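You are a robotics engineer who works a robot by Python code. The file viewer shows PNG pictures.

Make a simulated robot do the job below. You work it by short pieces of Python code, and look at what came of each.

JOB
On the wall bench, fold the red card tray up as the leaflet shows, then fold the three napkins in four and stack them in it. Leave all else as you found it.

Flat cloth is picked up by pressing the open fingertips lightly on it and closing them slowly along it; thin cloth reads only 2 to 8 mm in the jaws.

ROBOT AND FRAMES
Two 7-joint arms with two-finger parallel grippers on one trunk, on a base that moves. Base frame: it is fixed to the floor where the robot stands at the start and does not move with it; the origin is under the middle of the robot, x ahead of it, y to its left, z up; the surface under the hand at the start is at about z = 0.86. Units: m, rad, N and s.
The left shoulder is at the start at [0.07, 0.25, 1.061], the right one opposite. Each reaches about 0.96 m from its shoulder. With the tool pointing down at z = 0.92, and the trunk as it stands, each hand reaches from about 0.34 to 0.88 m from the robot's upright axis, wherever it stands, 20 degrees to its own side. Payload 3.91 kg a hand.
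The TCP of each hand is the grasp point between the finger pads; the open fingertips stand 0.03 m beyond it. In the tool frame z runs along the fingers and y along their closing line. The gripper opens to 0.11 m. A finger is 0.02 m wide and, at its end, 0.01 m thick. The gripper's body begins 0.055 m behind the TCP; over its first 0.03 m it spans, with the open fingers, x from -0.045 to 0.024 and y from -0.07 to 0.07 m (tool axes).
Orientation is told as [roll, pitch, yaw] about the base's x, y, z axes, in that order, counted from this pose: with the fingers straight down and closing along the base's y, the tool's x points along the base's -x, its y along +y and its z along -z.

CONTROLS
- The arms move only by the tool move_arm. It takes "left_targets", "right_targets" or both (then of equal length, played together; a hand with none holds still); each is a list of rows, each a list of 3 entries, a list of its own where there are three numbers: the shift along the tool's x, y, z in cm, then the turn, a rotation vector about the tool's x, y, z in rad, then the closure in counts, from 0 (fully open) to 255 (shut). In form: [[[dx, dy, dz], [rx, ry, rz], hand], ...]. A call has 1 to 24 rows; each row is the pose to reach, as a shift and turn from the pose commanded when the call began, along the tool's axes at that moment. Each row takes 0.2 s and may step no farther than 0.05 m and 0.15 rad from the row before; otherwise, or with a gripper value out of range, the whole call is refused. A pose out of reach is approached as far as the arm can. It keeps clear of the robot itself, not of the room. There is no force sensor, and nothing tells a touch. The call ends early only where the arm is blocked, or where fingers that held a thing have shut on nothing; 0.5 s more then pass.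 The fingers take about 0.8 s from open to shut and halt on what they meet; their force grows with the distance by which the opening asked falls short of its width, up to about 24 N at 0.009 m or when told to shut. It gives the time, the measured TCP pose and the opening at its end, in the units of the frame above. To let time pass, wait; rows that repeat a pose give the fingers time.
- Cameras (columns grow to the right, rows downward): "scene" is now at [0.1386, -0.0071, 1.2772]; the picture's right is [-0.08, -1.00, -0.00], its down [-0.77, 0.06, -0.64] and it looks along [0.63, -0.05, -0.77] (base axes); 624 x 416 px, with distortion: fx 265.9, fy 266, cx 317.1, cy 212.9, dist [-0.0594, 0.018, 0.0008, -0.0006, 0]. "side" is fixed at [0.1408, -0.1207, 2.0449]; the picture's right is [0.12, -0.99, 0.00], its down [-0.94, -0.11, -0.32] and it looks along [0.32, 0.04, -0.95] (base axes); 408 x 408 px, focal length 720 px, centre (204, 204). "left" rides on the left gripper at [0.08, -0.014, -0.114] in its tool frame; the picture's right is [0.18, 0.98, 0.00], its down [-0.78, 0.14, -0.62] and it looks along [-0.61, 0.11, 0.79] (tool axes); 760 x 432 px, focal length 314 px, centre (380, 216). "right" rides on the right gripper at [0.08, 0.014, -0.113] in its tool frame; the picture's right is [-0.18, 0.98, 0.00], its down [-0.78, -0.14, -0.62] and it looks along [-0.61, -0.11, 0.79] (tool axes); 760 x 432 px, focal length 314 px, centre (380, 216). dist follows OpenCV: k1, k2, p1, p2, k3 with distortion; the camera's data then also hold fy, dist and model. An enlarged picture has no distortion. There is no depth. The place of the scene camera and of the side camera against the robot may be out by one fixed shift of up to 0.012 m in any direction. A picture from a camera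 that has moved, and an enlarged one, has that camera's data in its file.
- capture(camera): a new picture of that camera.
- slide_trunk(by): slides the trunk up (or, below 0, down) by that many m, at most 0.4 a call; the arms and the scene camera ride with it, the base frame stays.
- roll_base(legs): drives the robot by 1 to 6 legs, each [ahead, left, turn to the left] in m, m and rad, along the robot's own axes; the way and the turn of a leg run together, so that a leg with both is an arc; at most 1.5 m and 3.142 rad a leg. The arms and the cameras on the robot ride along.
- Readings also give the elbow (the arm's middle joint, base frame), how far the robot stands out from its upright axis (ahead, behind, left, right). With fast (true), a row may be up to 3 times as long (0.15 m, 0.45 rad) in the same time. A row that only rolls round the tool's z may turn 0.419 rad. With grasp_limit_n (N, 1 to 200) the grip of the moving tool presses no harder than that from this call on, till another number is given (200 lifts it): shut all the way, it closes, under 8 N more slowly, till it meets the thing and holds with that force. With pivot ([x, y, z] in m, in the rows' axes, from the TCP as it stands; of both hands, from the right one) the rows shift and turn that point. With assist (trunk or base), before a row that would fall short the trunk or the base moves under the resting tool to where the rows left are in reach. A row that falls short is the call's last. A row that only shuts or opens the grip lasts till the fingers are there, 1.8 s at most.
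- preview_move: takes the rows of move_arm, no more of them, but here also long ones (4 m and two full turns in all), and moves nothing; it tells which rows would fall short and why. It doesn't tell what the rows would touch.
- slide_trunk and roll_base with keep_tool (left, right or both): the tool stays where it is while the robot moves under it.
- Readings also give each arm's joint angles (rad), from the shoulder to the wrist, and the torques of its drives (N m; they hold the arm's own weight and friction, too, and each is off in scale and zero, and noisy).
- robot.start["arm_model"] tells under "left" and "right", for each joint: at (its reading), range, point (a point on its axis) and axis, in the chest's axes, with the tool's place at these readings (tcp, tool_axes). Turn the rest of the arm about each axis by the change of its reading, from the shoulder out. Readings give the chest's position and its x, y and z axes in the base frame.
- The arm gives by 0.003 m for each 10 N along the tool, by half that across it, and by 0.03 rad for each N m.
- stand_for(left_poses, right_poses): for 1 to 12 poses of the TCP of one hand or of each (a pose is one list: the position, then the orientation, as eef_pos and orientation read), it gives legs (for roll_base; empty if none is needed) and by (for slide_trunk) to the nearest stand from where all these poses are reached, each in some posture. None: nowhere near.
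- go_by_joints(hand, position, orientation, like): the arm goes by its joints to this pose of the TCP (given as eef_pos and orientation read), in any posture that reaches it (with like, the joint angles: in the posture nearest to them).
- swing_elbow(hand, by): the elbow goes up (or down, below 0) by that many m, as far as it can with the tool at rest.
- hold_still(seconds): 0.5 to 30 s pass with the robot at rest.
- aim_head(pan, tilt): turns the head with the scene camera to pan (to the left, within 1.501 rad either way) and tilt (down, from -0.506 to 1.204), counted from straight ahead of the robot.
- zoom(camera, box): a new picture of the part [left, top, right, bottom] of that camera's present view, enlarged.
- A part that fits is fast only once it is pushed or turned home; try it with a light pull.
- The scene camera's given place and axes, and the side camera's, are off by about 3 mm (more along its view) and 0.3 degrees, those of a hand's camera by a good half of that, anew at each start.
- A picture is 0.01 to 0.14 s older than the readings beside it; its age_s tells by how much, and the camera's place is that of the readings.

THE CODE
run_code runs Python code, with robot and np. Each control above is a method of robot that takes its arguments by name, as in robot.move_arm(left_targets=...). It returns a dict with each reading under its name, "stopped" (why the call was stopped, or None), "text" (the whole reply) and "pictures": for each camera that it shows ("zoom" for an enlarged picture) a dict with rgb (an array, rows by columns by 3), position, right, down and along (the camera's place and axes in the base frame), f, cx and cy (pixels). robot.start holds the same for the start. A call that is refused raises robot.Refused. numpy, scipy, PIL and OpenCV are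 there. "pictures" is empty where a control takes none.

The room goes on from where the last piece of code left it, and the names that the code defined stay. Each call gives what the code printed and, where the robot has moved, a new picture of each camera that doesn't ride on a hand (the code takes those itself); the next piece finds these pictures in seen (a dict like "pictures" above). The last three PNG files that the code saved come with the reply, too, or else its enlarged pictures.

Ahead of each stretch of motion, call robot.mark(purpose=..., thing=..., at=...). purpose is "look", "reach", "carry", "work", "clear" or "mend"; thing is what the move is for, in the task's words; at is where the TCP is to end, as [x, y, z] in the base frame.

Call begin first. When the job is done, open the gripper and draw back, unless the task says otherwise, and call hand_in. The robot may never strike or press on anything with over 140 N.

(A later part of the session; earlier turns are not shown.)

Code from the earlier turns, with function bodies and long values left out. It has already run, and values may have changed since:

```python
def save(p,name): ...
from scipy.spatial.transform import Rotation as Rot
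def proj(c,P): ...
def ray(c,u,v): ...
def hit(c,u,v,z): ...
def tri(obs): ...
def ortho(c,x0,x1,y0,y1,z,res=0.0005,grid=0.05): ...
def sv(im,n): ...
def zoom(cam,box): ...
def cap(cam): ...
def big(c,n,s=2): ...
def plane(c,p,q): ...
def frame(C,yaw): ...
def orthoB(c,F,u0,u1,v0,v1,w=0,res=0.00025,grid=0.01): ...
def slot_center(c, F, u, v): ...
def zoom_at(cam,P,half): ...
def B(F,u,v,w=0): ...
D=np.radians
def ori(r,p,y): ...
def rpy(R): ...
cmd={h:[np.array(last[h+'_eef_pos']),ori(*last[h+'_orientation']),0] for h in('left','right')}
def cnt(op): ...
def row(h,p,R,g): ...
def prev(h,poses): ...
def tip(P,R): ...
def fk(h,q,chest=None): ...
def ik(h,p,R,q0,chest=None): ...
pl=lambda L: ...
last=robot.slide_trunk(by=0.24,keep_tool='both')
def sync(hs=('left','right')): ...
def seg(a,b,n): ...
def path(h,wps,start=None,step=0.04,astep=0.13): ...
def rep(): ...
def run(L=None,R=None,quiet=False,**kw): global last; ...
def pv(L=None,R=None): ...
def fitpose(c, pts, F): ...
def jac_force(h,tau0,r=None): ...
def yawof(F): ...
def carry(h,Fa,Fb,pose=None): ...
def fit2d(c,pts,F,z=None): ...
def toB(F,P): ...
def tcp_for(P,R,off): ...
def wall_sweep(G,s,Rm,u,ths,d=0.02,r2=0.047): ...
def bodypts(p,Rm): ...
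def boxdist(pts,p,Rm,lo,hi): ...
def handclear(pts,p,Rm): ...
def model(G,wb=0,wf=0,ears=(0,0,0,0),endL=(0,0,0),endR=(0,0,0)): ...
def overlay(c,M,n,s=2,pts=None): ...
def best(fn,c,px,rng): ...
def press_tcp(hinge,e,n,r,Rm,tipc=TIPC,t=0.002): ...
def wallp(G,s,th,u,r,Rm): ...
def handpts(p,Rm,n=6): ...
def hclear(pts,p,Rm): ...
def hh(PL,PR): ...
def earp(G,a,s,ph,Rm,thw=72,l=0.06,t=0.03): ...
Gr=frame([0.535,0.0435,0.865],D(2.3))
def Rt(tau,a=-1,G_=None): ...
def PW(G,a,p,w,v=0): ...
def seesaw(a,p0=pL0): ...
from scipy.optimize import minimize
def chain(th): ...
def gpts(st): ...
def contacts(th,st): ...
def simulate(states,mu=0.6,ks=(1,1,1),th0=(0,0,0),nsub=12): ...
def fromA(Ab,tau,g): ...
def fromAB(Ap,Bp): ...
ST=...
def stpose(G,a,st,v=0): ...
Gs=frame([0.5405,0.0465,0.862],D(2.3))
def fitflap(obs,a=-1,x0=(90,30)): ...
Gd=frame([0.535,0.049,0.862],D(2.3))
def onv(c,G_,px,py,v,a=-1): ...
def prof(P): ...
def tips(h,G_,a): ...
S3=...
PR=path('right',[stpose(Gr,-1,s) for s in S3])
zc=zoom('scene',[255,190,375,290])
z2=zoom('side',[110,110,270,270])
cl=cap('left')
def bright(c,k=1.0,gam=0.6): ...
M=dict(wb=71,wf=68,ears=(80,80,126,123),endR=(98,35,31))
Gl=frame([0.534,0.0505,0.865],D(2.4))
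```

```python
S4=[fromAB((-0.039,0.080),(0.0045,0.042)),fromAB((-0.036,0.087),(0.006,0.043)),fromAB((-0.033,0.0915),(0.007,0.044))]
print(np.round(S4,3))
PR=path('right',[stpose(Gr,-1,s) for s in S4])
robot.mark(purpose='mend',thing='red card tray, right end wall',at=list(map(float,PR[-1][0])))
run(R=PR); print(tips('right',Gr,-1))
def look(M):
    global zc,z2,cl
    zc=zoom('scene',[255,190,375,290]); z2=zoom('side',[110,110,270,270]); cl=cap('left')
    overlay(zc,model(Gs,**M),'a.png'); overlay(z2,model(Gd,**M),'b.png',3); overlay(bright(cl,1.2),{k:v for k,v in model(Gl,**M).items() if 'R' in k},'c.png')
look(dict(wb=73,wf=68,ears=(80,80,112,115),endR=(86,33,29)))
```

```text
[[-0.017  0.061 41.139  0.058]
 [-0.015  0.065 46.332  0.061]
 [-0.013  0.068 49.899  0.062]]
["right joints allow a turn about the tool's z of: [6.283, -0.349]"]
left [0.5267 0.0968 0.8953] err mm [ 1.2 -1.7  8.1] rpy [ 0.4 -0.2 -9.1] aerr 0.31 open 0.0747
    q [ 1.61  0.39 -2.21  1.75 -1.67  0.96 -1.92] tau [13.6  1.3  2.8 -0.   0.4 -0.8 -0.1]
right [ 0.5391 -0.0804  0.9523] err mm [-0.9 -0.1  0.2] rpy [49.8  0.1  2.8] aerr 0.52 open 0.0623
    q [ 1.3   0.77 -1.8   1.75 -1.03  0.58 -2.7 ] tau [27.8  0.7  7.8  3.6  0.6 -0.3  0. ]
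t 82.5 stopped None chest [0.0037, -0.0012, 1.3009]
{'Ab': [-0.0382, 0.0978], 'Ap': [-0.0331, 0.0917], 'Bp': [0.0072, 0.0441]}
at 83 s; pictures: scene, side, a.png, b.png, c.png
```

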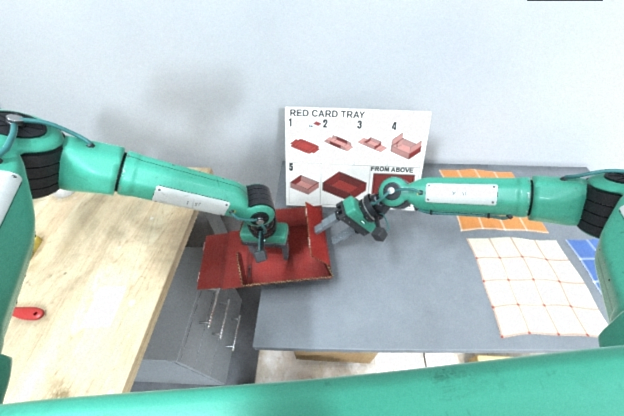

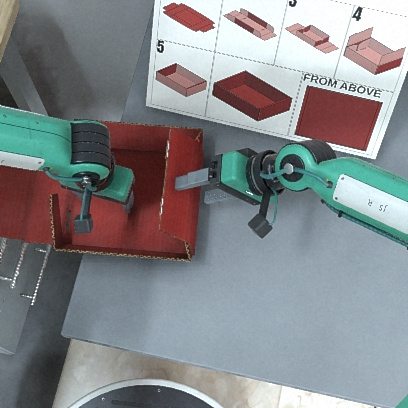

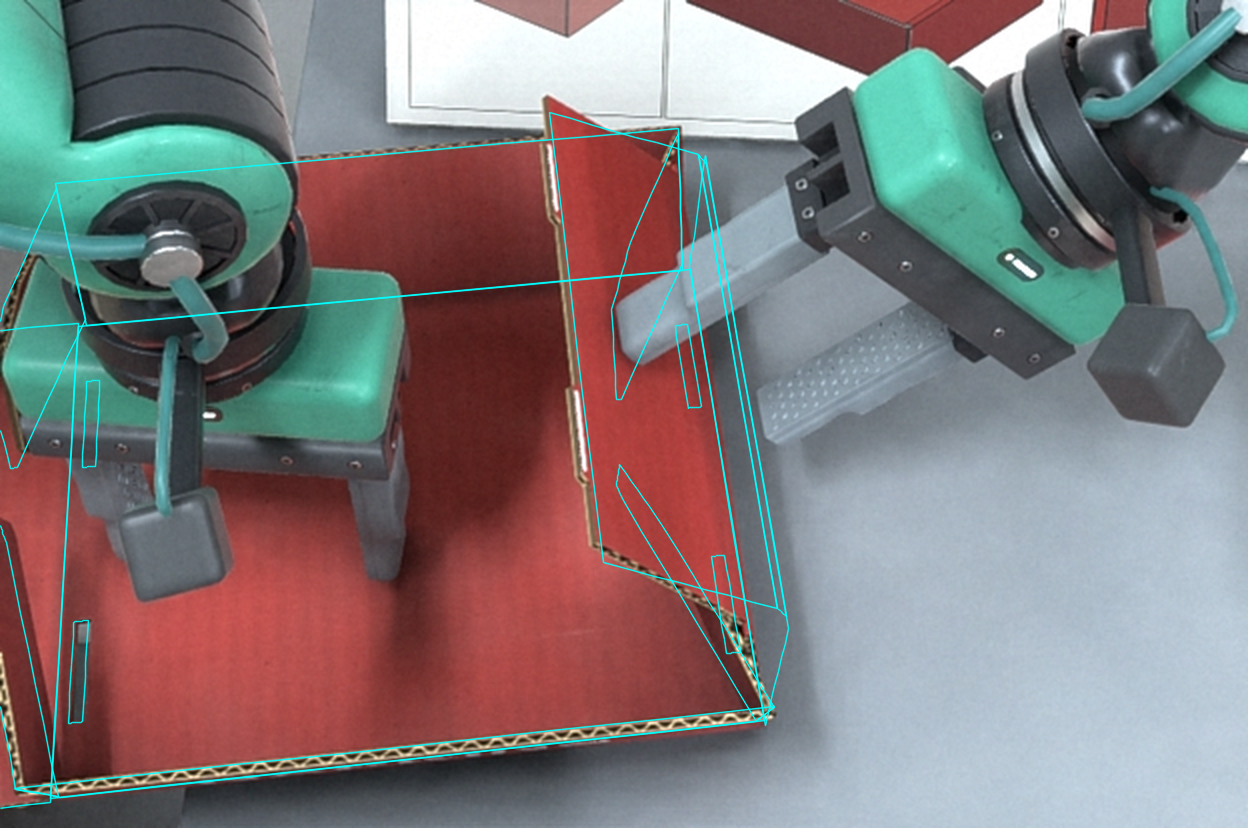

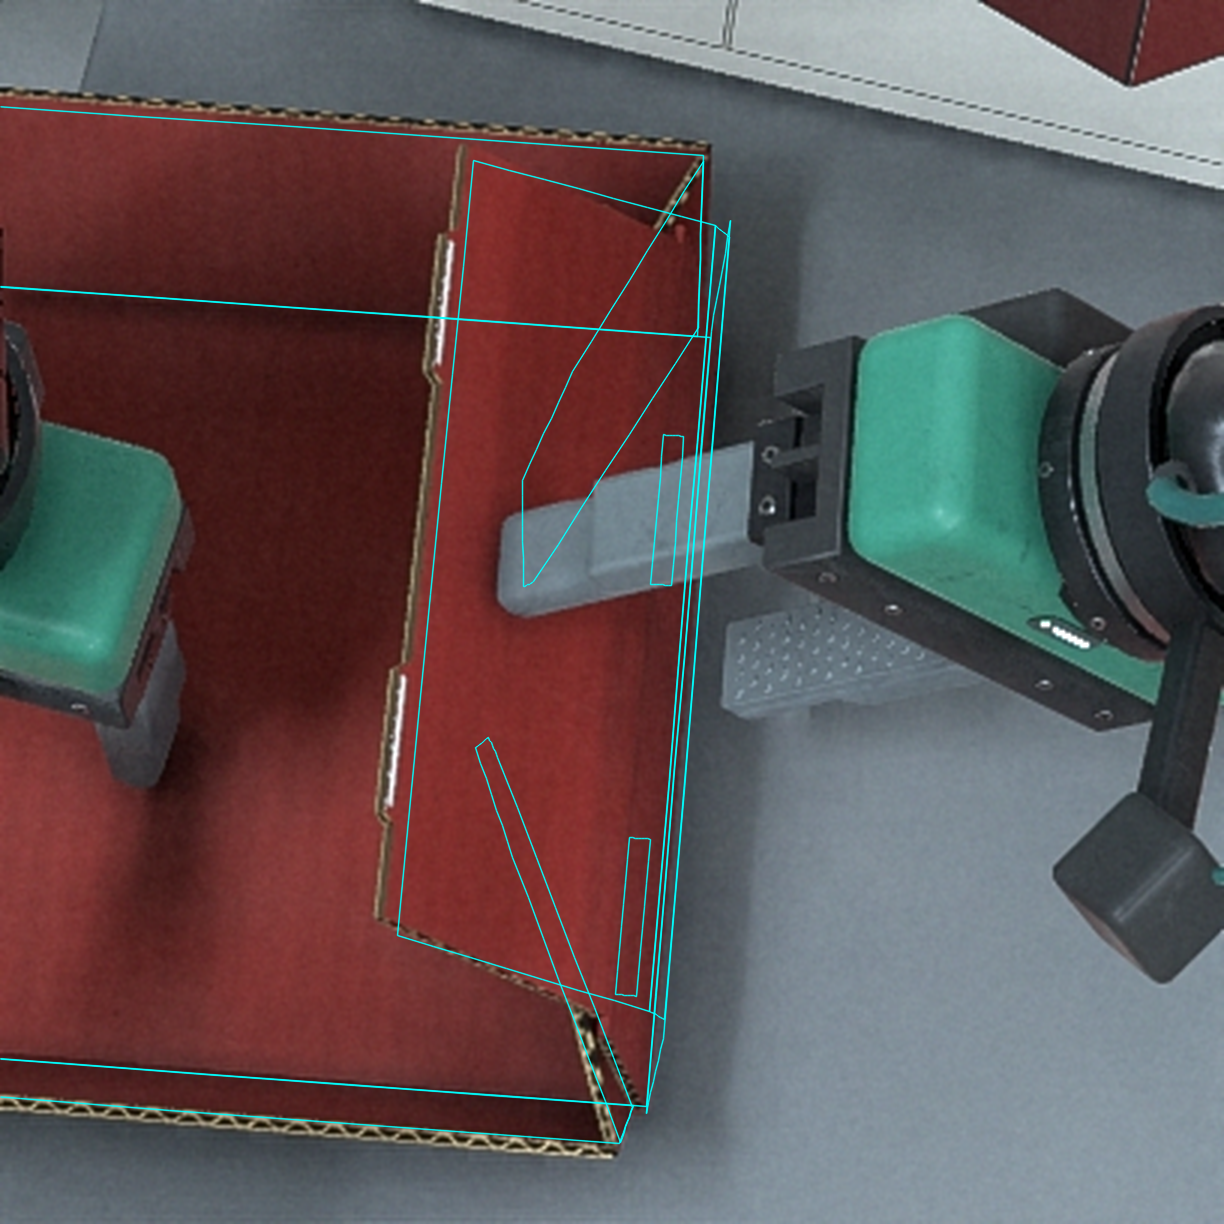

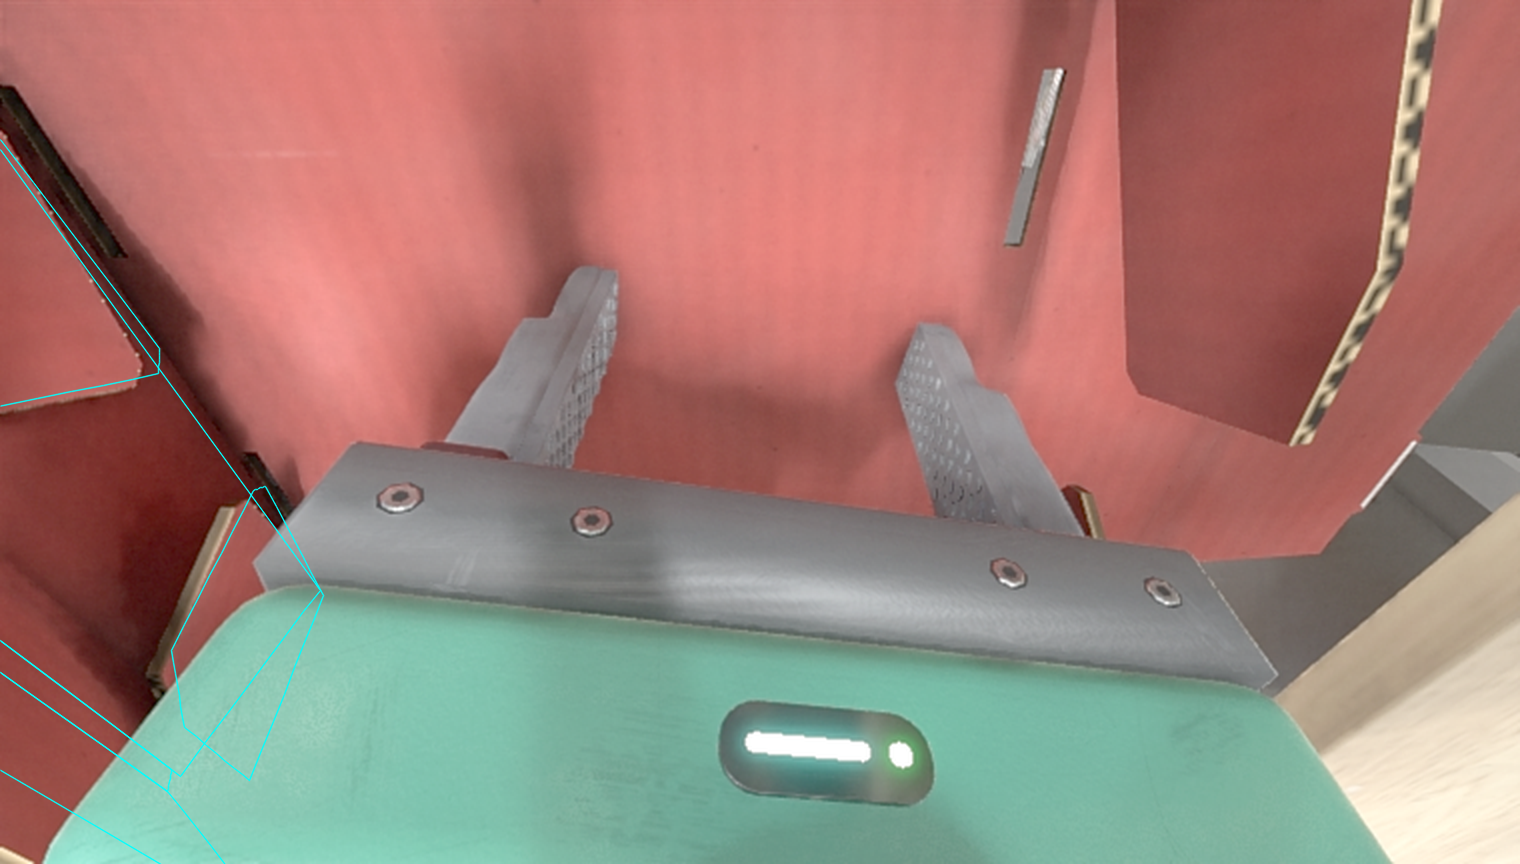

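```python
def earsim(th0,ph0,seq,mu,fd,kr,boxy,thr=None):
    kw=1.0; ke=0.26*kr; f=D(fd)
    thr=D(th0)-f*0.8 if thr is None else thr; phr=D(82)-f
    top=[(0.088,0.058),(0.064,0.058),(0.04,0.059)] if boxy else [(0.088,0.0455),(0.064,0.0565),(0.04,0.058)]
    def pt(x,l,t):
        th,ph=x; return np.array([-0.002+l*np.cos(ph), t*np.cos(th)-l*np.sin(ph)*np.sin(th), t*np.sin(th)+l*np.sin(ph)*np.cos(th)])
    x=D(np.array([th0,ph0],float)); anc={}; out=[]
    for t1,Th in seq:
        b=(Th-t1); H=0.0615*np.array([np.cos(D(t1)),np.sin(D(t1))])+0.0065*np.array([np.cos(D(t1+b*0.52)),np.sin(D(t1+b*0.52))])
        e=np.array([np.cos(D(Th)),np.sin(D(Th))]); n=np.array([e[1],-e[0]])
        def cons(x):
            c={}
            for i,(l,t) in enumerate(top):
                P=pt(x,l,t); q=P[[0,2]]-H; d=q@n; s=q@e
                if d>0 and 0<s<0.064: c[i]=(d,np.array([s,P[1]]))
            P=pt(x,0.085,0.003)
            if P[2]<0: c['f']=(-P[2],P[:2])
            P=pt(x,0.088,0.03); d=P[0]-P[2]/np.tan(D(t1))
            if d>0: c['o']=(d,P[1:])
            return c
        xp=x.copy(); K=4e5
        def E(y):
            v=0.5*kw*(y[0]-thr)**2+kw*f*np.hypot(y[0]-xp[0],1e-4)+0.5*ke*(y[1]-phr)**2+ke*f*np.hypot(y[1]-xp[1],1e-4)
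            c=cons(y)
            for k_,(d,s) in c.items():
                v+=0.5*K*d*d
                if k_ in anc: v+=mu*anc[k_][1]*np.sqrt(((s-anc[k_][0])**2).sum()+1e-11)*min(1,d*K/(0.2*anc[k_][1]+1e-9))
            return v
        x=minimize(E,x,method='Nelder-Mead',options=dict(xatol=1e-5,fatol=1e-9,initial_simplex=x+np.vstack([np.zeros(2),0.01*np.eye(2)]))).x
        anc={k_:(s,K*d) for k_,(d,s) in cons(x).items()}
        out.append((Th,np.degrees(x[0]),np.degrees(x[1]),sum(v[1] for k_,v in anc.items() if k_ not in('f','o'))*0.25))
    return np.array(out)
for boxy in(1,0):
  for mu in(0.15,0.3,0.45):
    for fd,kr in((3,1),(10,1),(3,0.5)):
        a=earsim(64,105,[(100,T) for T in np.arange(115,163.1,1)],mu,fd,kr,boxy)
        b=earsim(73,90,[(91,T) for T in np.arange(100,226,1)],mu,fd,kr,boxy)
        print(boxy,mu,fd,kr,'near@163',a[-1,1:3].round(0),'| far',[(int(r[0]),int(r[1]),int(r[2]),round(r[3])) for r in b[[60,80,95,110,125]]])
```

```text
1 0.15 3 1 near@163 [ 76. 120.] | far [(160, 79, 102, 1), (180, 73, 89, 0), (195, 73, 89, 0), (210, 73, 89, 0), (225, 73, 89, 0)]
1 0.15 10 1 near@163 [ 64. 134.] | far [(160, 74, 111, 1), (180, 74, 89, 0), (195, 74, 89, 0), (210, 74, 89, 0), (225, 74, 89, 0)]
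1 0.15 3 0.5 near@163 [ 64. 134.] | far [(160, 75, 110, 1), (180, 73, 89, 0), (195, 73, 89, 0), (210, 73, 89, 0), (225, 73, 89, 0)]
1 0.3 3 1 near@163 [ 76. 120.] | far [(160, 79, 102, 1), (180, 73, 89, 0), (195, 73, 89, 0), (210, 73, 89, 0), (225, 73, 89, 0)]
1 0.3 10 1 near@163 [ 64. 134.] | far [(160, 74, 111, 1), (180, 74, 89, 0), (195, 74, 89, 0), (210, 74, 89, 0), (225, 74, 89, 0)]
1 0.3 3 0.5 near@163 [ 64. 134.] | far [(160, 75, 110, 1), (180, 73, 89, 0), (195, 73, 89, 0), (210, 73, 89, 0), (225, 73, 89, 0)]
1 0.45 3 1 near@163 [ 76. 120.] | far [(160, 79, 102, 1), (180, 73, 89, 0), (195, 73, 89, 0), (210, 73, 89, 0), (225, 73, 89, 0)]
1 0.45 10 1 near@163 [ 64. 134.] | far [(160, 74, 111, 1), (180, 74, 89, 0), (195, 74, 89, 0), (210, 74, 89, 0), (225, 74, 89, 0)]
1 0.45 3 0.5 near@163 [ 64. 134.] | far [(160, 75, 110, 1), (180, 73, 89, 0), (195, 73, 89, 0), (210, 73, 89, 0), (225, 73, 89, 0)]
0 0.15 3 1 near@163 [ 73. 119.] | far [(160, 76, 99, 1), (180, 73, 89, 0), (195, 73, 89, 0), (210, 73, 89, 0), (225, 73, 89, 0)]
0 0.15 10 1 near@163 [ 64. 127.] | far [(160, 72, 106, 0), (180, 74, 89, 0), (195, 74, 89, 0), (210, 74, 89, 0), (225, 74, 89, 0)]
0 0.15 3 0.5 near@163 [ 64. 127.] | far [(160, 73, 104, 1), (180, 73, 89, 0), (195, 73, 89, 0), (210, 73, 89, 0), (225, 73, 89, 0)]
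0 0.3 3 1 near@163 [ 73. 119.] | far [(160, 76, 99, 1), (180, 73, 89, 0), (195, 73, 89, 0), (210, 73, 89, 0), (225, 73, 89, 0)]
0 0.3 10 1 near@163 [ 64. 127.] | far [(160, 72, 106, 2), (180, 74, 89, 0), (195, 74, 89, 0), (210, 74, 89, 0), (225, 74, 89, 0)]
0 0.3 3 0.5 near@163 [ 64. 127.] | far [(160, 73, 104, 1), (180, 73, 89, 0), (195, 73, 89, 0), (210, 73, 89, 0), (225, 73, 89, 0)]
0 0.45 3 1 near@163 [ 73. 119.] | far [(160, 77, 98, 1), (180, 73, 89, 0), (195, 73, 89, 0), (210, 73, 89, 0), (225, 72, 89, 0)]
0 0.45 10 1 near@163 [ 64. 127.] | far [(160, 72, 106, 2), (180, 74, 89, 0), (195, 74, 89, 0), (210, 74, 89, 0), (225, 74, 89, 0)]
0 0.45 3 0.5 near@163 [ 64. 127.] | far [(160, 73, 104, 1), (180, 73, 89, 0), (195, 73, 89, 0), (210, 73, 89, 0), (225, 73, 89, 0)]
at 83 s; pictures: none, as the robot has not moved
```

```python
def earsim(th0,ph0,seq,mu,fd,kr,boxy):
    kw=1.0; ke=0.26*kr; f=D(fd); thr=D(th0)-f*0.8; phr=D(82)-f
    top=[(0.088,0.058),(0.064,0.058)] if boxy else [(0.088,0.0455),(0.064,0.0565)]
    def pt(x,l,t):
        th,ph=x; return np.array([-0.002+l*np.cos(ph), t*np.cos(th)-l*np.sin(ph)*np.sin(th), t*np.sin(th)+l*np.sin(ph)*np.cos(th)])
    x=D(np.array([th0,ph0],float)); anc={}; out=[]; K=1e5
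    for t1,Th in seq:
        b=(Th-t1); H1=0.0615*np.array([np.cos(D(t1)),np.sin(D(t1))]); H=H1+0.0065*np.array([np.cos(D(t1+b*0.52)),np.sin(D(t1+b*0.52))])
        e=np.array([np.cos(D(Th)),np.sin(D(Th))]); n=np.array([e[1],-e[0]]); e2=(H-H1)/0.0065; n2=np.array([e2[1],-e2[0]])
        def cons(x):
            c={}
            for i,(l,t) in enumerate(top):
                P=pt(x,l,t); q=P[[0,2]]-H; c[i]=(max(q@n,q@n2),np.array([q@e,P[1]]))
            P=pt(x,0.085,0.003); c['f']=(-P[2],P[:2])
            P=pt(x,0.088,0.03); c['o']=(P[0]-P[2]/np.tan(D(t1)),P[1:])
            return c
        xp=x.copy(); N={k_:v[1] for k_,v in anc.items()}
        for it in range(3):
            def E(y):
                v=0.5*kw*(y[0]-thr)**2+kw*f*np.hypot(y[0]-xp[0],1e-4)+0.5*ke*(y[1]-phr)**2+ke*f*np.hypot(y[1]-xp[1],1e-4)
                for k_,(d,s) in cons(y).items():
                    v+=0.5*K*max(d,0)**2
                    if k_ in anc: v+=mu*N[k_]*np.sqrt(((s-anc[k_][0])**2).sum()+1e-11)
                return v
            x=minimize(E,x,method='Nelder-Mead',options=dict(xatol=2e-5,fatol=1e-9,initial_simplex=x+np.vstack([np.zeros(2),0.005*np.eye(2)]))).x
            c=cons(x); N={k_:0.5*N.get(k_,0)+0.5*K*max(d,0) for k_,(d,s) in c.items()}
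        anc={k_:(s,N[k_]) for k_,(d,s) in c.items()}
        out.append((Th,np.degrees(x[0]),np.degrees(x[1]),(N[0]+N[1])*0.25))
    return np.array(out)
for boxy in(1,0):
  for mu in(0.15,0.3):
    for fd,kr in((3,1),(10,1),(3,0.5)):
        a=earsim(64,105,[(100,T) for T in np.arange(115,163.1,2)],mu,fd,kr,boxy)
        b=earsim(73,90,[(91,T) for T in np.arange(100,226,2)],mu,fd,kr,boxy)
        print(boxy,mu,fd,kr,'near@163',a[-1,1:3].round(0),'| far',[(int(r[0]),int(r[1]),int(r[2]),round(r[3])) for r in b[[30,40,48,55,62]]])
```

```text
1 0.15 3 1 near@163 [ 74. 124.] | far [(160, 78, 104, 1), (180, 84, 93, 1), (196, 85, 92, 1), (210, 85, 93, 1), (224, 86, 93, 1)]
1 0.15 10 1 near@163 [ 67. 131.] | far [(160, 75, 109, 2), (180, 84, 105, 2), (196, 85, 92, 2), (210, 85, 93, 2), (224, 86, 93, 2)]
1 0.15 3 0.5 near@163 [ 68. 130.] | far [(160, 75, 109, 1), (180, 84, 110, 1), (196, 85, 92, 1), (210, 85, 93, 1), (224, 86, 93, 1)]
1 0.3 3 1 near@163 [ 74. 123.] | far [(160, 78, 105, 1), (180, 84, 105, 1), (196, 85, 92, 1), (210, 85, 93, 1), (224, 86, 93, 1)]
1 0.3 10 1 near@163 [ 71. 128.] | far [(160, 76, 108, 2), (180, 84, 110, 2), (196, 85, 92, 2), (210, 85, 93, 2), (224, 86, 93, 2)]
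1 0.3 3 0.5 near@163 [ 71. 127.] | far [(160, 76, 108, 1), (180, 84, 111, 1), (196, 85, 92, 1), (210, 85, 93, 1), (224, 86, 93, 1)]
0 0.15 3 1 near@163 [ 70. 122.] | far [(160, 76, 100, 1), (180, 80, 93, 1), (196, 81, 93, 2), (210, 82, 94, 2), (224, 83, 94, 2)]
0 0.15 10 1 near@163 [ 65. 126.] | far [(160, 74, 103, 2), (180, 80, 104, 3), (196, 81, 93, 3), (210, 82, 94, 3), (224, 83, 94, 3)]
0 0.15 3 0.5 near@163 [ 66. 126.] | far [(160, 74, 103, 1), (180, 80, 105, 1), (196, 81, 93, 2), (210, 82, 94, 2), (224, 83, 94, 2)]
0 0.3 3 1 near@163 [ 71. 121.] | far [(160, 75, 100, 1), (180, 80, 101, 2), (196, 81, 93, 2), (210, 82, 94, 2), (224, 83, 94, 2)]
0 0.3 10 1 near@163 [ 67. 124.] | far [(160, 74, 102, 3), (180, 80, 105, 3), (196, 81, 93, 1), (210, 82, 94, 4), (224, 82, 94, 4)]
0 0.3 3 0.5 near@163 [ 68. 124.] | far [(160, 74, 102, 1), (180, 80, 106, 2), (196, 81, 93, 1), (210, 82, 94, 2), (224, 83, 94, 2)]
at 83 s; pictures: none, as the robot has not moved
```

```python
import inspect
def earsim2(th0,ph0,seq,mu,fd,kr,boxy):
    kw=1.0; ke=0.26*kr; f=D(fd); thr=D(th0)-f*0.8; phr=D(82)-f
    top=[(0.088,0.058),(0.064,0.058)] if boxy else [(0.088,0.0455),(0.064,0.0565)]
    def pt(x,l,t):
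        th,ph=x; return np.array([-0.002+l*np.cos(ph), t*np.cos(th)-l*np.sin(ph)*np.sin(th), t*np.sin(th)+l*np.sin(ph)*np.cos(th)])
    x=D(np.array([th0,ph0],float)); anc={}; out=[]; K=1e5
    for t1,Th in seq:
        b=(Th-t1); H1=0.0615*np.array([np.cos(D(t1)),np.sin(D(t1))]); H=H1+0.0065*np.array([np.cos(D(t1+b*0.52)),np.sin(D(t1+b*0.52))])
        e=np.array([np.cos(D(Th)),np.sin(D(Th))]); n=np.array([e[1],-e[0]]); e2=(H-H1)/0.0065; n2=np.array([e2[1],-e2[0]])
        Cn=np.array([H1[0]*0.96,0.001,H1[1]*0.96])
        def cons(x):
            c={}
            for i,(l,t) in enumerate(top):
                P=pt(x,l,t); q=P[[0,2]]-H; c[i]=(max(q@n,q@n2),np.array([q@e,P[1]]))
            P=pt(x,0.085,0.003); c['f']=(-P[2],P[:2])
            P=pt(x,0.088,0.03); c['o']=(P[0]-P[2]/np.tan(D(t1)),P[1:])
            O=pt(x,0,0); d_=pt(x,1,0)-O; e_=pt(x,0,1)-O; m=np.cross(d_,e_); m=m*np.sign(m[0])
            c['c']=(-(Cn-O)@m,np.array([(Cn-O)@d_,(Cn-O)@e_]))
            return c
        xp=x.copy(); N={k_:v[1] for k_,v in anc.items()}
        for it in range(3):
            def E(y):
                v=0.5*kw*(y[0]-thr)**2+kw*f*np.hypot(y[0]-xp[0],1e-4)+0.5*ke*(y[1]-phr)**2+ke*f*np.hypot(y[1]-xp[1],1e-4)
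                for k_,(d,s) in cons(y).items():
                    v+=0.5*K*max(d,0)**2
                    if k_ in anc: v+=mu*N[k_]*np.sqrt(((s-anc[k_][0])**2).sum()+1e-11)
                return v
            x=minimize(E,x,method='Nelder-Mead',options=dict(xatol=2e-5,fatol=1e-9,initial_simplex=x+np.vstack([np.zeros(2),0.005*np.eye(2)]))).x
            c=cons(x); N={k_:0.5*N.get(k_,0)+0.5*K*max(d,0) for k_,(d,s) in c.items()}
        anc={k_:(s,N[k_]) for k_,(d,s) in c.items()}
        out.append((Th,np.degrees(x[0]),np.degrees(x[1]),(N[0]+N[1])*0.25,N['c']*0.25))
    return np.array(out)
Ts=np.arange(133,226,2); seq=[(np.interp(T,[133,150,180,192],[97,100,100,89]),T) for T in Ts]
for boxy in(1,0):
  for mu in(0.2,0.35):
    for fd,kr in((10,1),(3,0.5)):
      for th0 in (65,73):
        b=earsim2(th0,112,seq,mu,fd,kr,boxy)
        print(boxy,mu,fd,kr,th0,[tuple(int(round(v)) for v in r) for r in b[[15,23,30,35,40,46]]])
```

```text
1 0.2 10 1 65 [(163, 70, 128, 2, 0), (179, 82, 137, 9, 7), (193, 93, 128, 18, 4), (203, 95, 119, 85, 5), (213, 92, 103, 16, 0), (225, 86, 92, 3, 0)]
1 0.2 10 1 73 [(163, 75, 121, 2, 1), (179, 82, 136, 11, 11), (193, 93, 127, 16, 3), (203, 95, 119, 84, 5), (213, 92, 103, 17, 0), (225, 86, 92, 2, 0)]
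1 0.2 3 0.5 65 [(163, 71, 127, 1, 0), (179, 82, 138, 5, 3), (193, 93, 130, 28, 12), (203, 95, 120, 98, 13), (213, 93, 103, 21, 0), (225, 86, 92, 2, 0)]
1 0.2 3 0.5 73 [(163, 75, 121, 1, 0), (179, 82, 138, 5, 5), (193, 93, 130, 27, 12), (203, 95, 120, 98, 14), (213, 93, 103, 22, 0), (225, 86, 92, 1, 0)]
1 0.35 10 1 65 [(163, 73, 125, 3, 0), (179, 82, 133, 23, 23), (193, 93, 130, 31, 11), (203, 97, 130, 242, 71), (213, 101, 128, 397, 121), (225, 99, 112, 260, 36)]
1 0.35 10 1 73 [(163, 75, 121, 3, 2), (179, 82, 132, 28, 30), (193, 93, 129, 23, 6), (203, 97, 129, 222, 61), (213, 100, 126, 376, 108), (225, 99, 111, 253, 31)]
1 0.35 3 0.5 65 [(163, 73, 125, 1, 0), (179, 82, 136, 13, 13), (193, 93, 133, 47, 22), (203, 98, 133, 285, 92), (213, 102, 130, 443, 149), (225, 100, 113, 280, 48)]
1 0.35 3 0.5 73 [(163, 75, 121, 1, 1), (179, 82, 135, 15, 16), (193, 93, 133, 43, 20), (203, 97, 132, 274, 87), (213, 101, 130, 433, 143), (225, 100, 113, 277, 46)]
0 0.2 10 1 65 [(163, 67, 124, 3, 0), (179, 77, 134, 6, 0), (193, 81, 92, 3, 0), (203, 82, 92, 4, 0), (213, 82, 92, 4, 0), (225, 83, 93, 4, 0)]
0 0.2 10 1 73 [(163, 73, 118, 3, 0), (179, 79, 127, 9, 6), (193, 81, 92, 2, 0), (203, 82, 92, 3, 0), (213, 82, 92, 3, 0), (225, 83, 93, 3, 0)]
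0 0.2 3 0.5 65 [(163, 68, 124, 1, 0), (179, 77, 134, 3, 0), (193, 81, 92, 1, 0), (203, 82, 92, 3, 0), (213, 82, 92, 3, 0), (225, 83, 93, 3, 0)]
0 0.2 3 0.5 73 [(163, 73, 118, 1, 0), (179, 79, 128, 4, 3), (193, 81, 92, 1, 0), (203, 82, 92, 2, 0), (213, 82, 92, 2, 0), (225, 83, 93, 2, 0)]
0 0.35 10 1 65 [(163, 70, 122, 4, 0), (179, 78, 130, 7, 0), (193, 87, 119, 5, 0), (203, 82, 92, 3, 0), (213, 82, 92, 6, 0), (225, 83, 93, 6, 0)]
0 0.35 10 1 73 [(163, 73, 118, 3, 0), (179, 78, 126, 17, 12), (193, 86, 113, 4, 0), (203, 82, 92, 3, 0), (213, 82, 92, 4, 0), (225, 83, 93, 4, 0)]
0 0.35 3 0.5 65 [(163, 70, 122, 2, 0), (179, 78, 131, 4, 0), (193, 88, 122, 4, 0), (203, 82, 92, 1, 0), (213, 82, 92, 4, 0), (225, 83, 93, 4, 0)]
0 0.35 3 0.5 73 [(163, 73, 118, 1, 0), (179, 79, 127, 8, 6), (193, 87, 116, 2, 0), (203, 82, 92, 2, 0), (213, 82, 92, 2, 0), (225, 83, 93, 2, 0)]
at 83 s; pictures: none, as the robot has not moved
```

```python
Gl=frame([0.534,0.0505,0.8652],D(2.4))
def holdpose(psi,g,w2,tilt=2.5,f2=(0.045,-0.024)):
    Rm=ori(0,0,yawof(Gl)+D(psi)); Rm=Rm@Rot.from_euler('x',D(tilt)).as_matrix()
    if Rm[2,1]>0: Rm=ori(0,0,yawof(Gl)+D(psi))@Rot.from_euler('x',D(-tilt)).as_matrix()
    return tcp_for(B(Gl,f2[0],f2[1],w2),Rm,[0,g/2+0.005,0.03]),Rm,cnt(g)
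for psi in(-90,-80,-72,-65):
    a=holdpose(psi,0.11,0.07); b=holdpose(psi,0.072,-0.008)
    print(psi,robot.preview_move(left_targets=[row('left',a[0],a[1],0),row('left',b[0],b[1],0)])['text'][:200],hh([b],[stpose(Gr,-1,s) for s in ST[8:]]))
```

```text
-90 left hand would fall short: row 1, 2 (row 1: joint 7 at its end (1 is at the shoulder); short by 0.011 m and 0.14 rad; another posture of the arm reaches the last pose; with assist the robot looks for [0.125 0.103 0.078 0.062 0.05  0.047 0.044 0.044 0.043]
-80 every row is in reach [0.123 0.101 0.076 0.06  0.049 0.047 0.044 0.044 0.042]
-72 every row is in reach [0.117 0.096 0.072 0.057 0.045 0.043 0.04  0.04  0.038]
-65 every row is in reach [0.109 0.089 0.067 0.052 0.041 0.039 0.036 0.036 0.034]
at 83 s; pictures: scene, side
```

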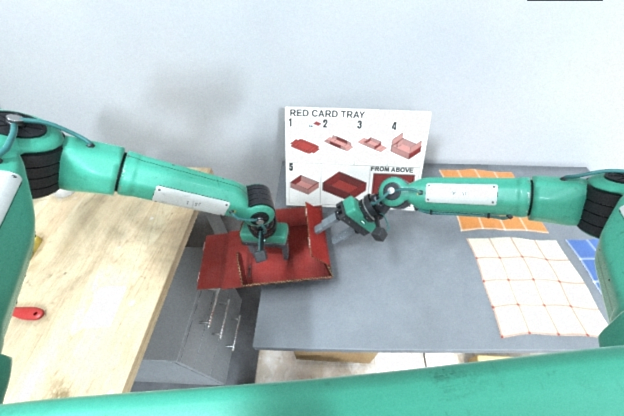

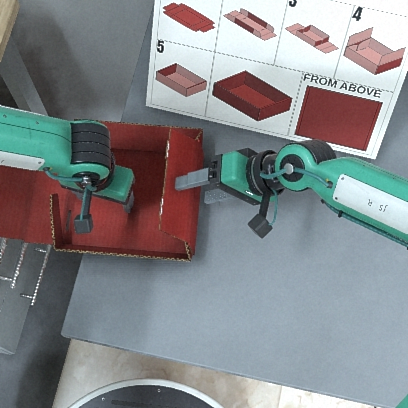

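```python
Sb=[fromA((-0.020,0.104),49,0.062),fromA((0.004,0.107),48,0.06),fromA((0.030,0.103),47,0.06),fromA((0.054,0.094),46,0.06),fromA((0.070,0.084),46,0.06)]
PR=path('right',[stpose(Gr,-1,s) for s in Sb])
up=np.array(last['left_eef_pos'])+[0,-0.002,0.03]
PL=[tuple(cmd['left'])]*5+path('left',[(up,None,None,0.025),holdpose(-35,0.085,0.07,f2=(0.072,-0.012)),holdpose(-76,0.11,0.07),(*holdpose(-76,0.11,0.02),0.02)],astep=0.14)
print(hh(PL,PR)); pv(PL,PR)
robot.mark(purpose='mend',thing='red card tray, near long wall',at=list(map(float,PL[-1][0])))
run(L=PL,R=PR)
look(dict(wb=72,wf=66,ears=(80,80,84,84),endR=(52,9,8)))
overlay(cl,model(Gl,wb=72,wf=66,ears=(80,80,84,84),endR=(52,9,8)),'c.png')
```

```text
[0.122 0.144 0.167 0.187 0.201 0.198 0.196 0.191 0.186 0.184 0.186 0.191
 0.199 0.208 0.217 0.222 0.221 0.218 0.217]
left 19 every row is in reach
right 5 every row is in reach
["left joints allow a turn about the tool's z of: [0.175, -5.934]", "right joints allow a turn about the tool's z of: [6.283, -0.175]"]
left [0.4512 0.0782 0.9179] err mm [-0.7  0.3  0.1] rpy [ -2.5  -0.1 -73.7] aerr 0.14 open 0.1097
    q [ 1.65  0.39 -2.21  1.96 -1.71  0.97 -2.85] tau [21.3  2.1  7.8  1.1  0.2 -0.3 -0.2]
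right [ 0.544  -0.188   0.9423] err mm [-0.3  0.3 -0.2] rpy [45.9  0.   2.3] aerr 0.11 open 0.0593
    q [ 1.3   0.95 -1.79  1.73 -0.96  0.72 -2.87] tau [24.8  3.2  7.4  3.   0.6 -0.1  0. ]
t 87.5 stopped None chest [0.0051, -0.0009, 1.3007]
at 88 s; pictures: scene, side, a.png, b.png, c.png
```

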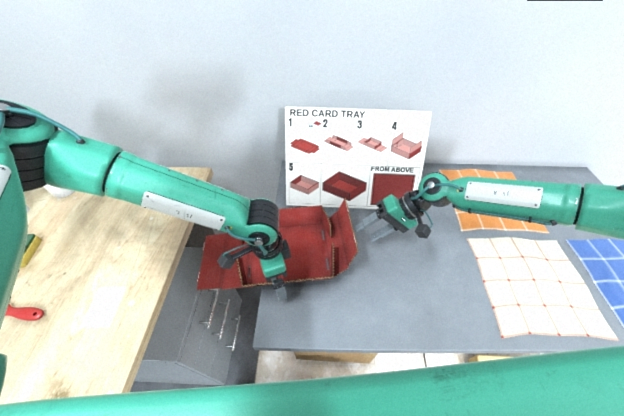

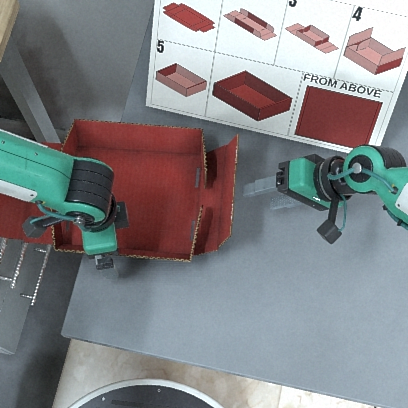

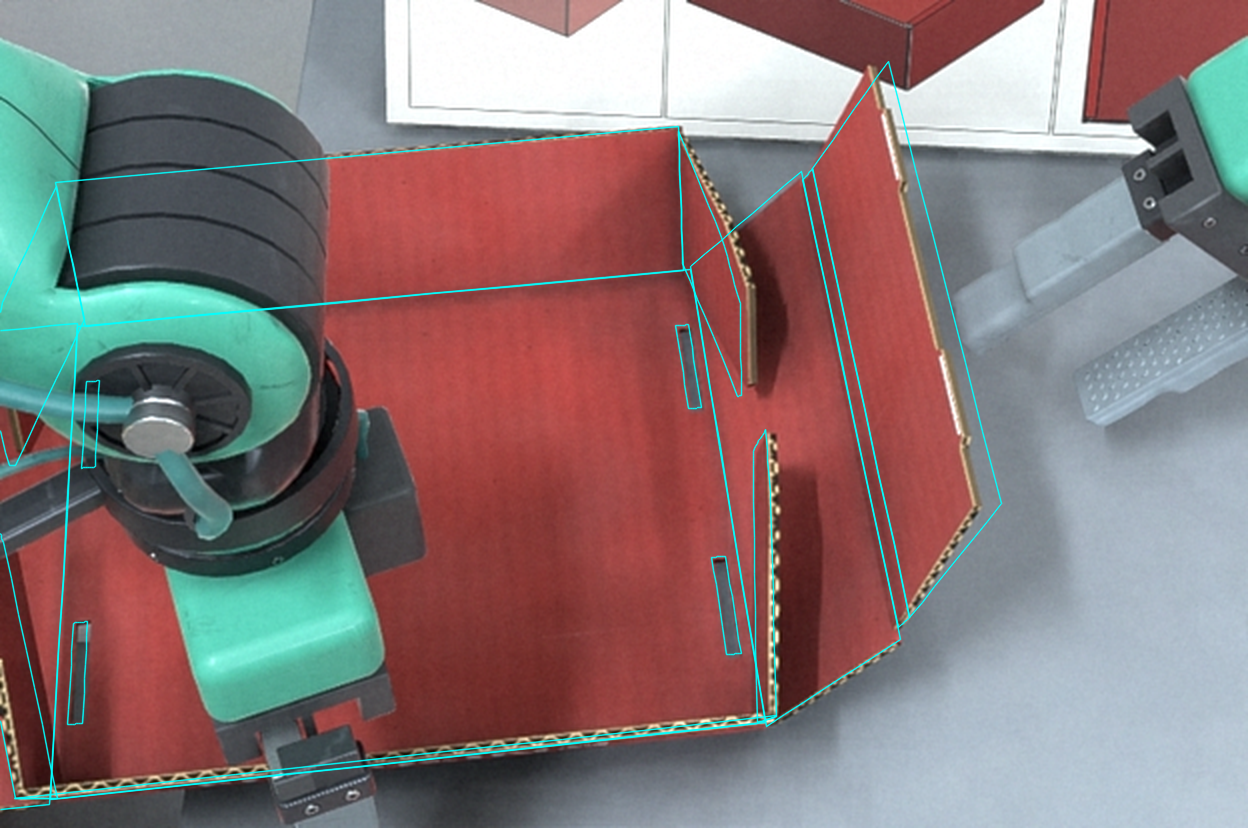

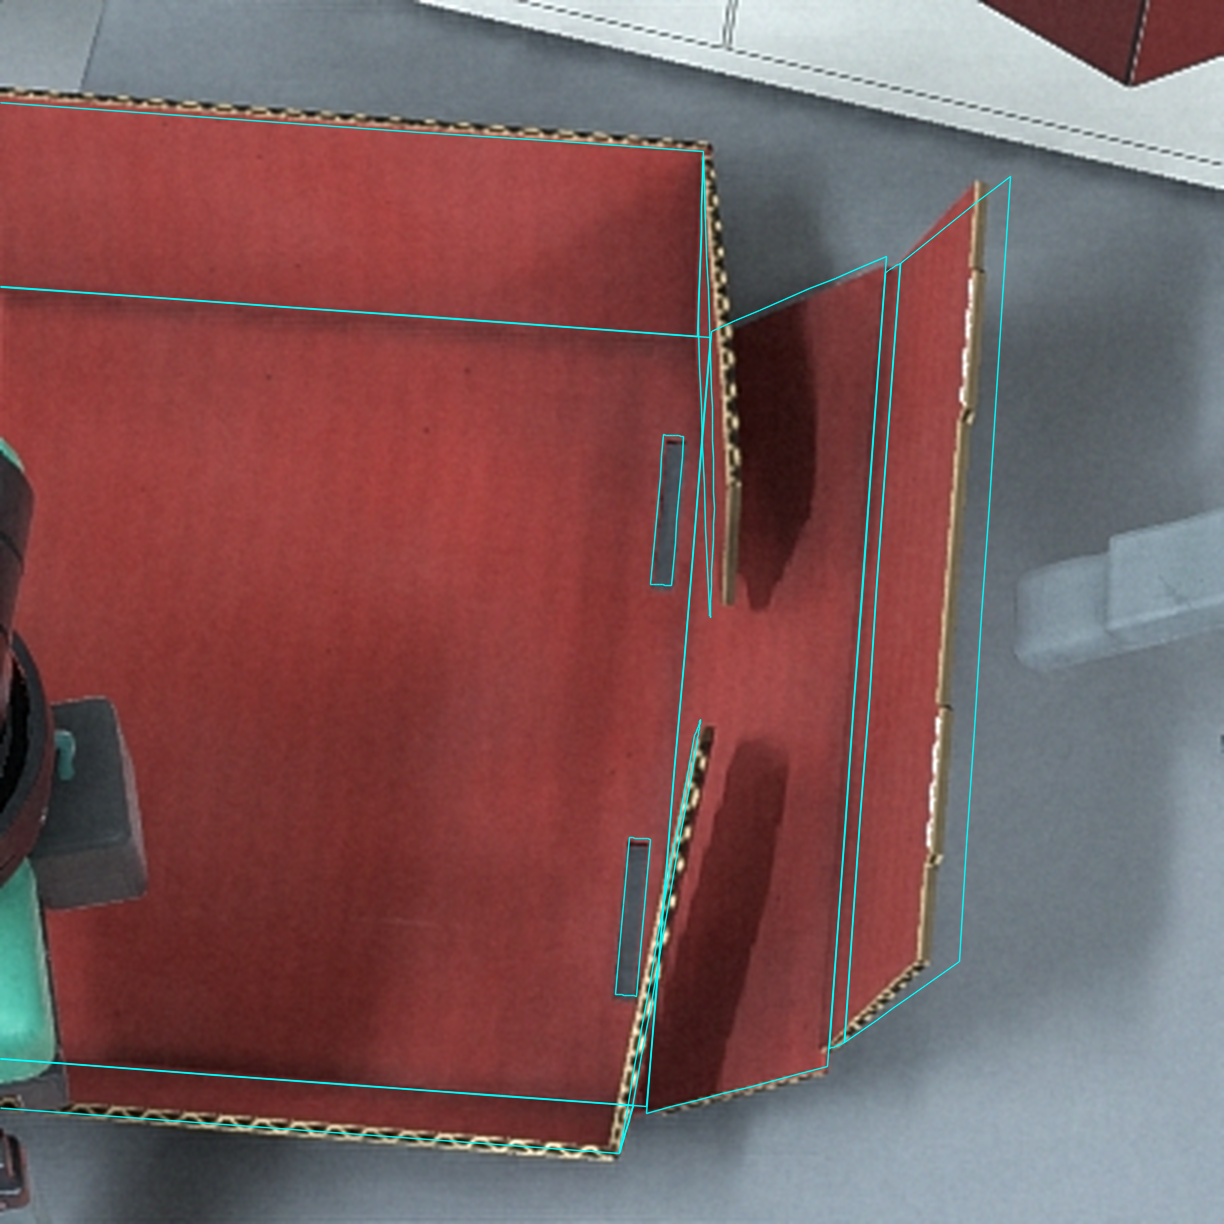

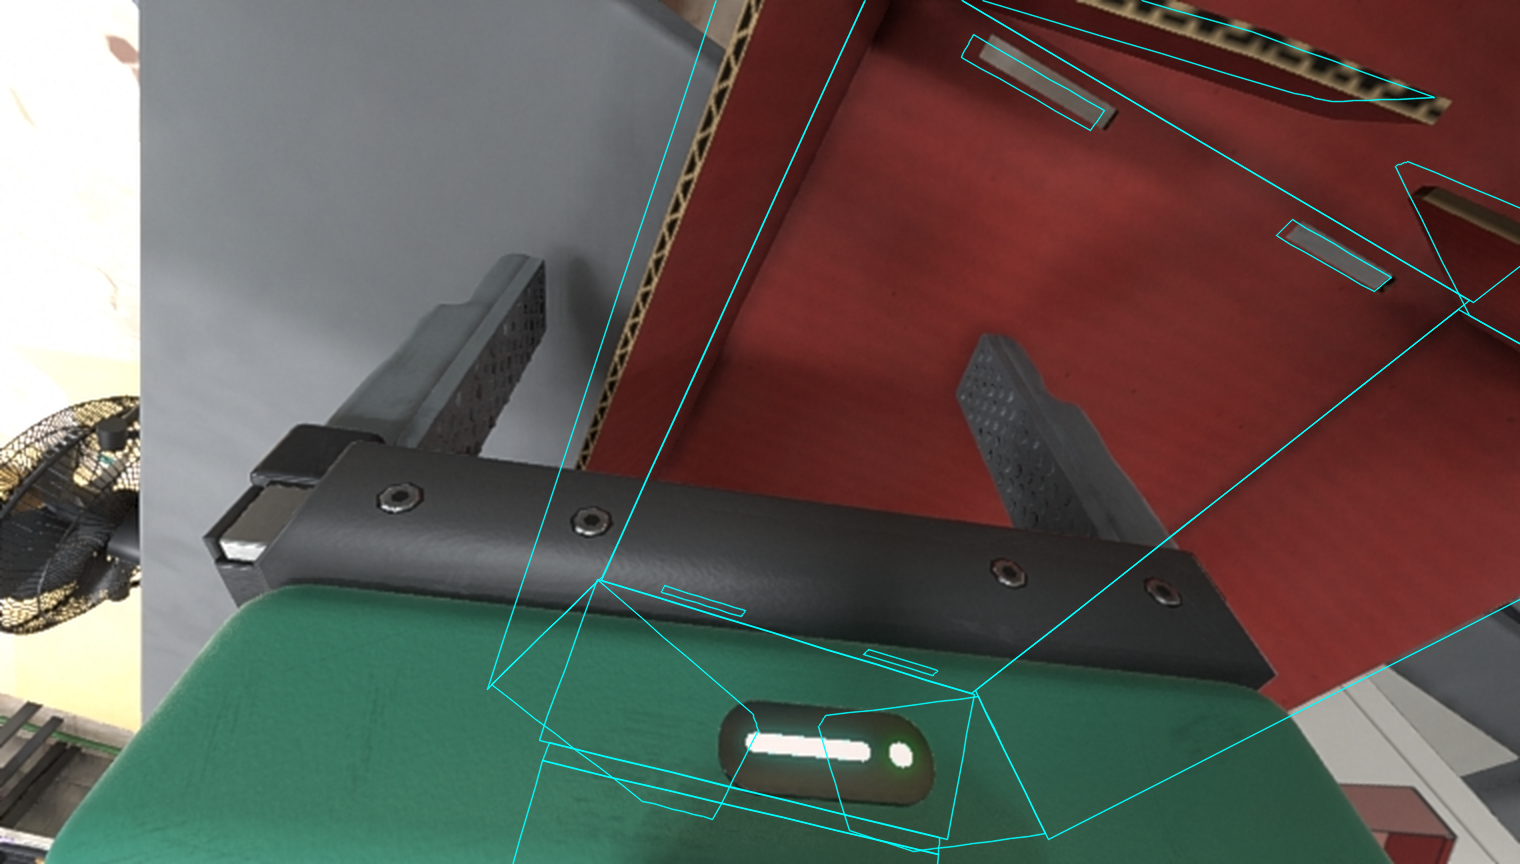

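```python
PL=path('left',[(*holdpose(-76,0.11,0.004),0.009),(*holdpose(-76,0.11,-0.008),0.004)]+[holdpose(-76,g,-0.008) for g in(0.102,0.094,0.086,0.078,0.070)])
robot.mark(purpose='work',thing='red card tray, near long wall',at=list(map(float,PL[-1][0])))
run(L=PL)
Mx=dict(wb=72,wf=90,ears=(80,80,82,82),endR=(52,13,12))
look(Mx); overlay(cl,model(frame(Gl[0]+0.004*Gl[2],yawof(Gl)),**Mx),'c.png')
```

```text
["left joints allow a turn about the tool's z of: [0.0, -6.109]"]
left [0.4693 0.0814 0.8957] err mm [-1.8 -2.1  6.8] rpy [ -1.5   0.  -73.5] aerr 1.01 open 0.069
    q [ 1.62  0.38 -2.23  1.89 -1.72  0.94 -2.88] tau [15.6  3.6  3.1 -3.5 -0.3 -0.3 -0.1]
right [ 0.5429 -0.1886  0.9428] err mm [-1.4 -0.3  0.3] rpy [46.   0.   2.3] aerr 0.01 open 0.0593
    q [ 1.3   0.95 -1.79  1.73 -0.96  0.72 -2.87] tau [24.9  2.7  7.8  2.7  0.7 -0.1 -0. ]
t 89.8 stopped None chest [0.0021, -0.0017, 1.2998]
at 90 s; pictures: scene, side, a.png, b.png, c.png
```

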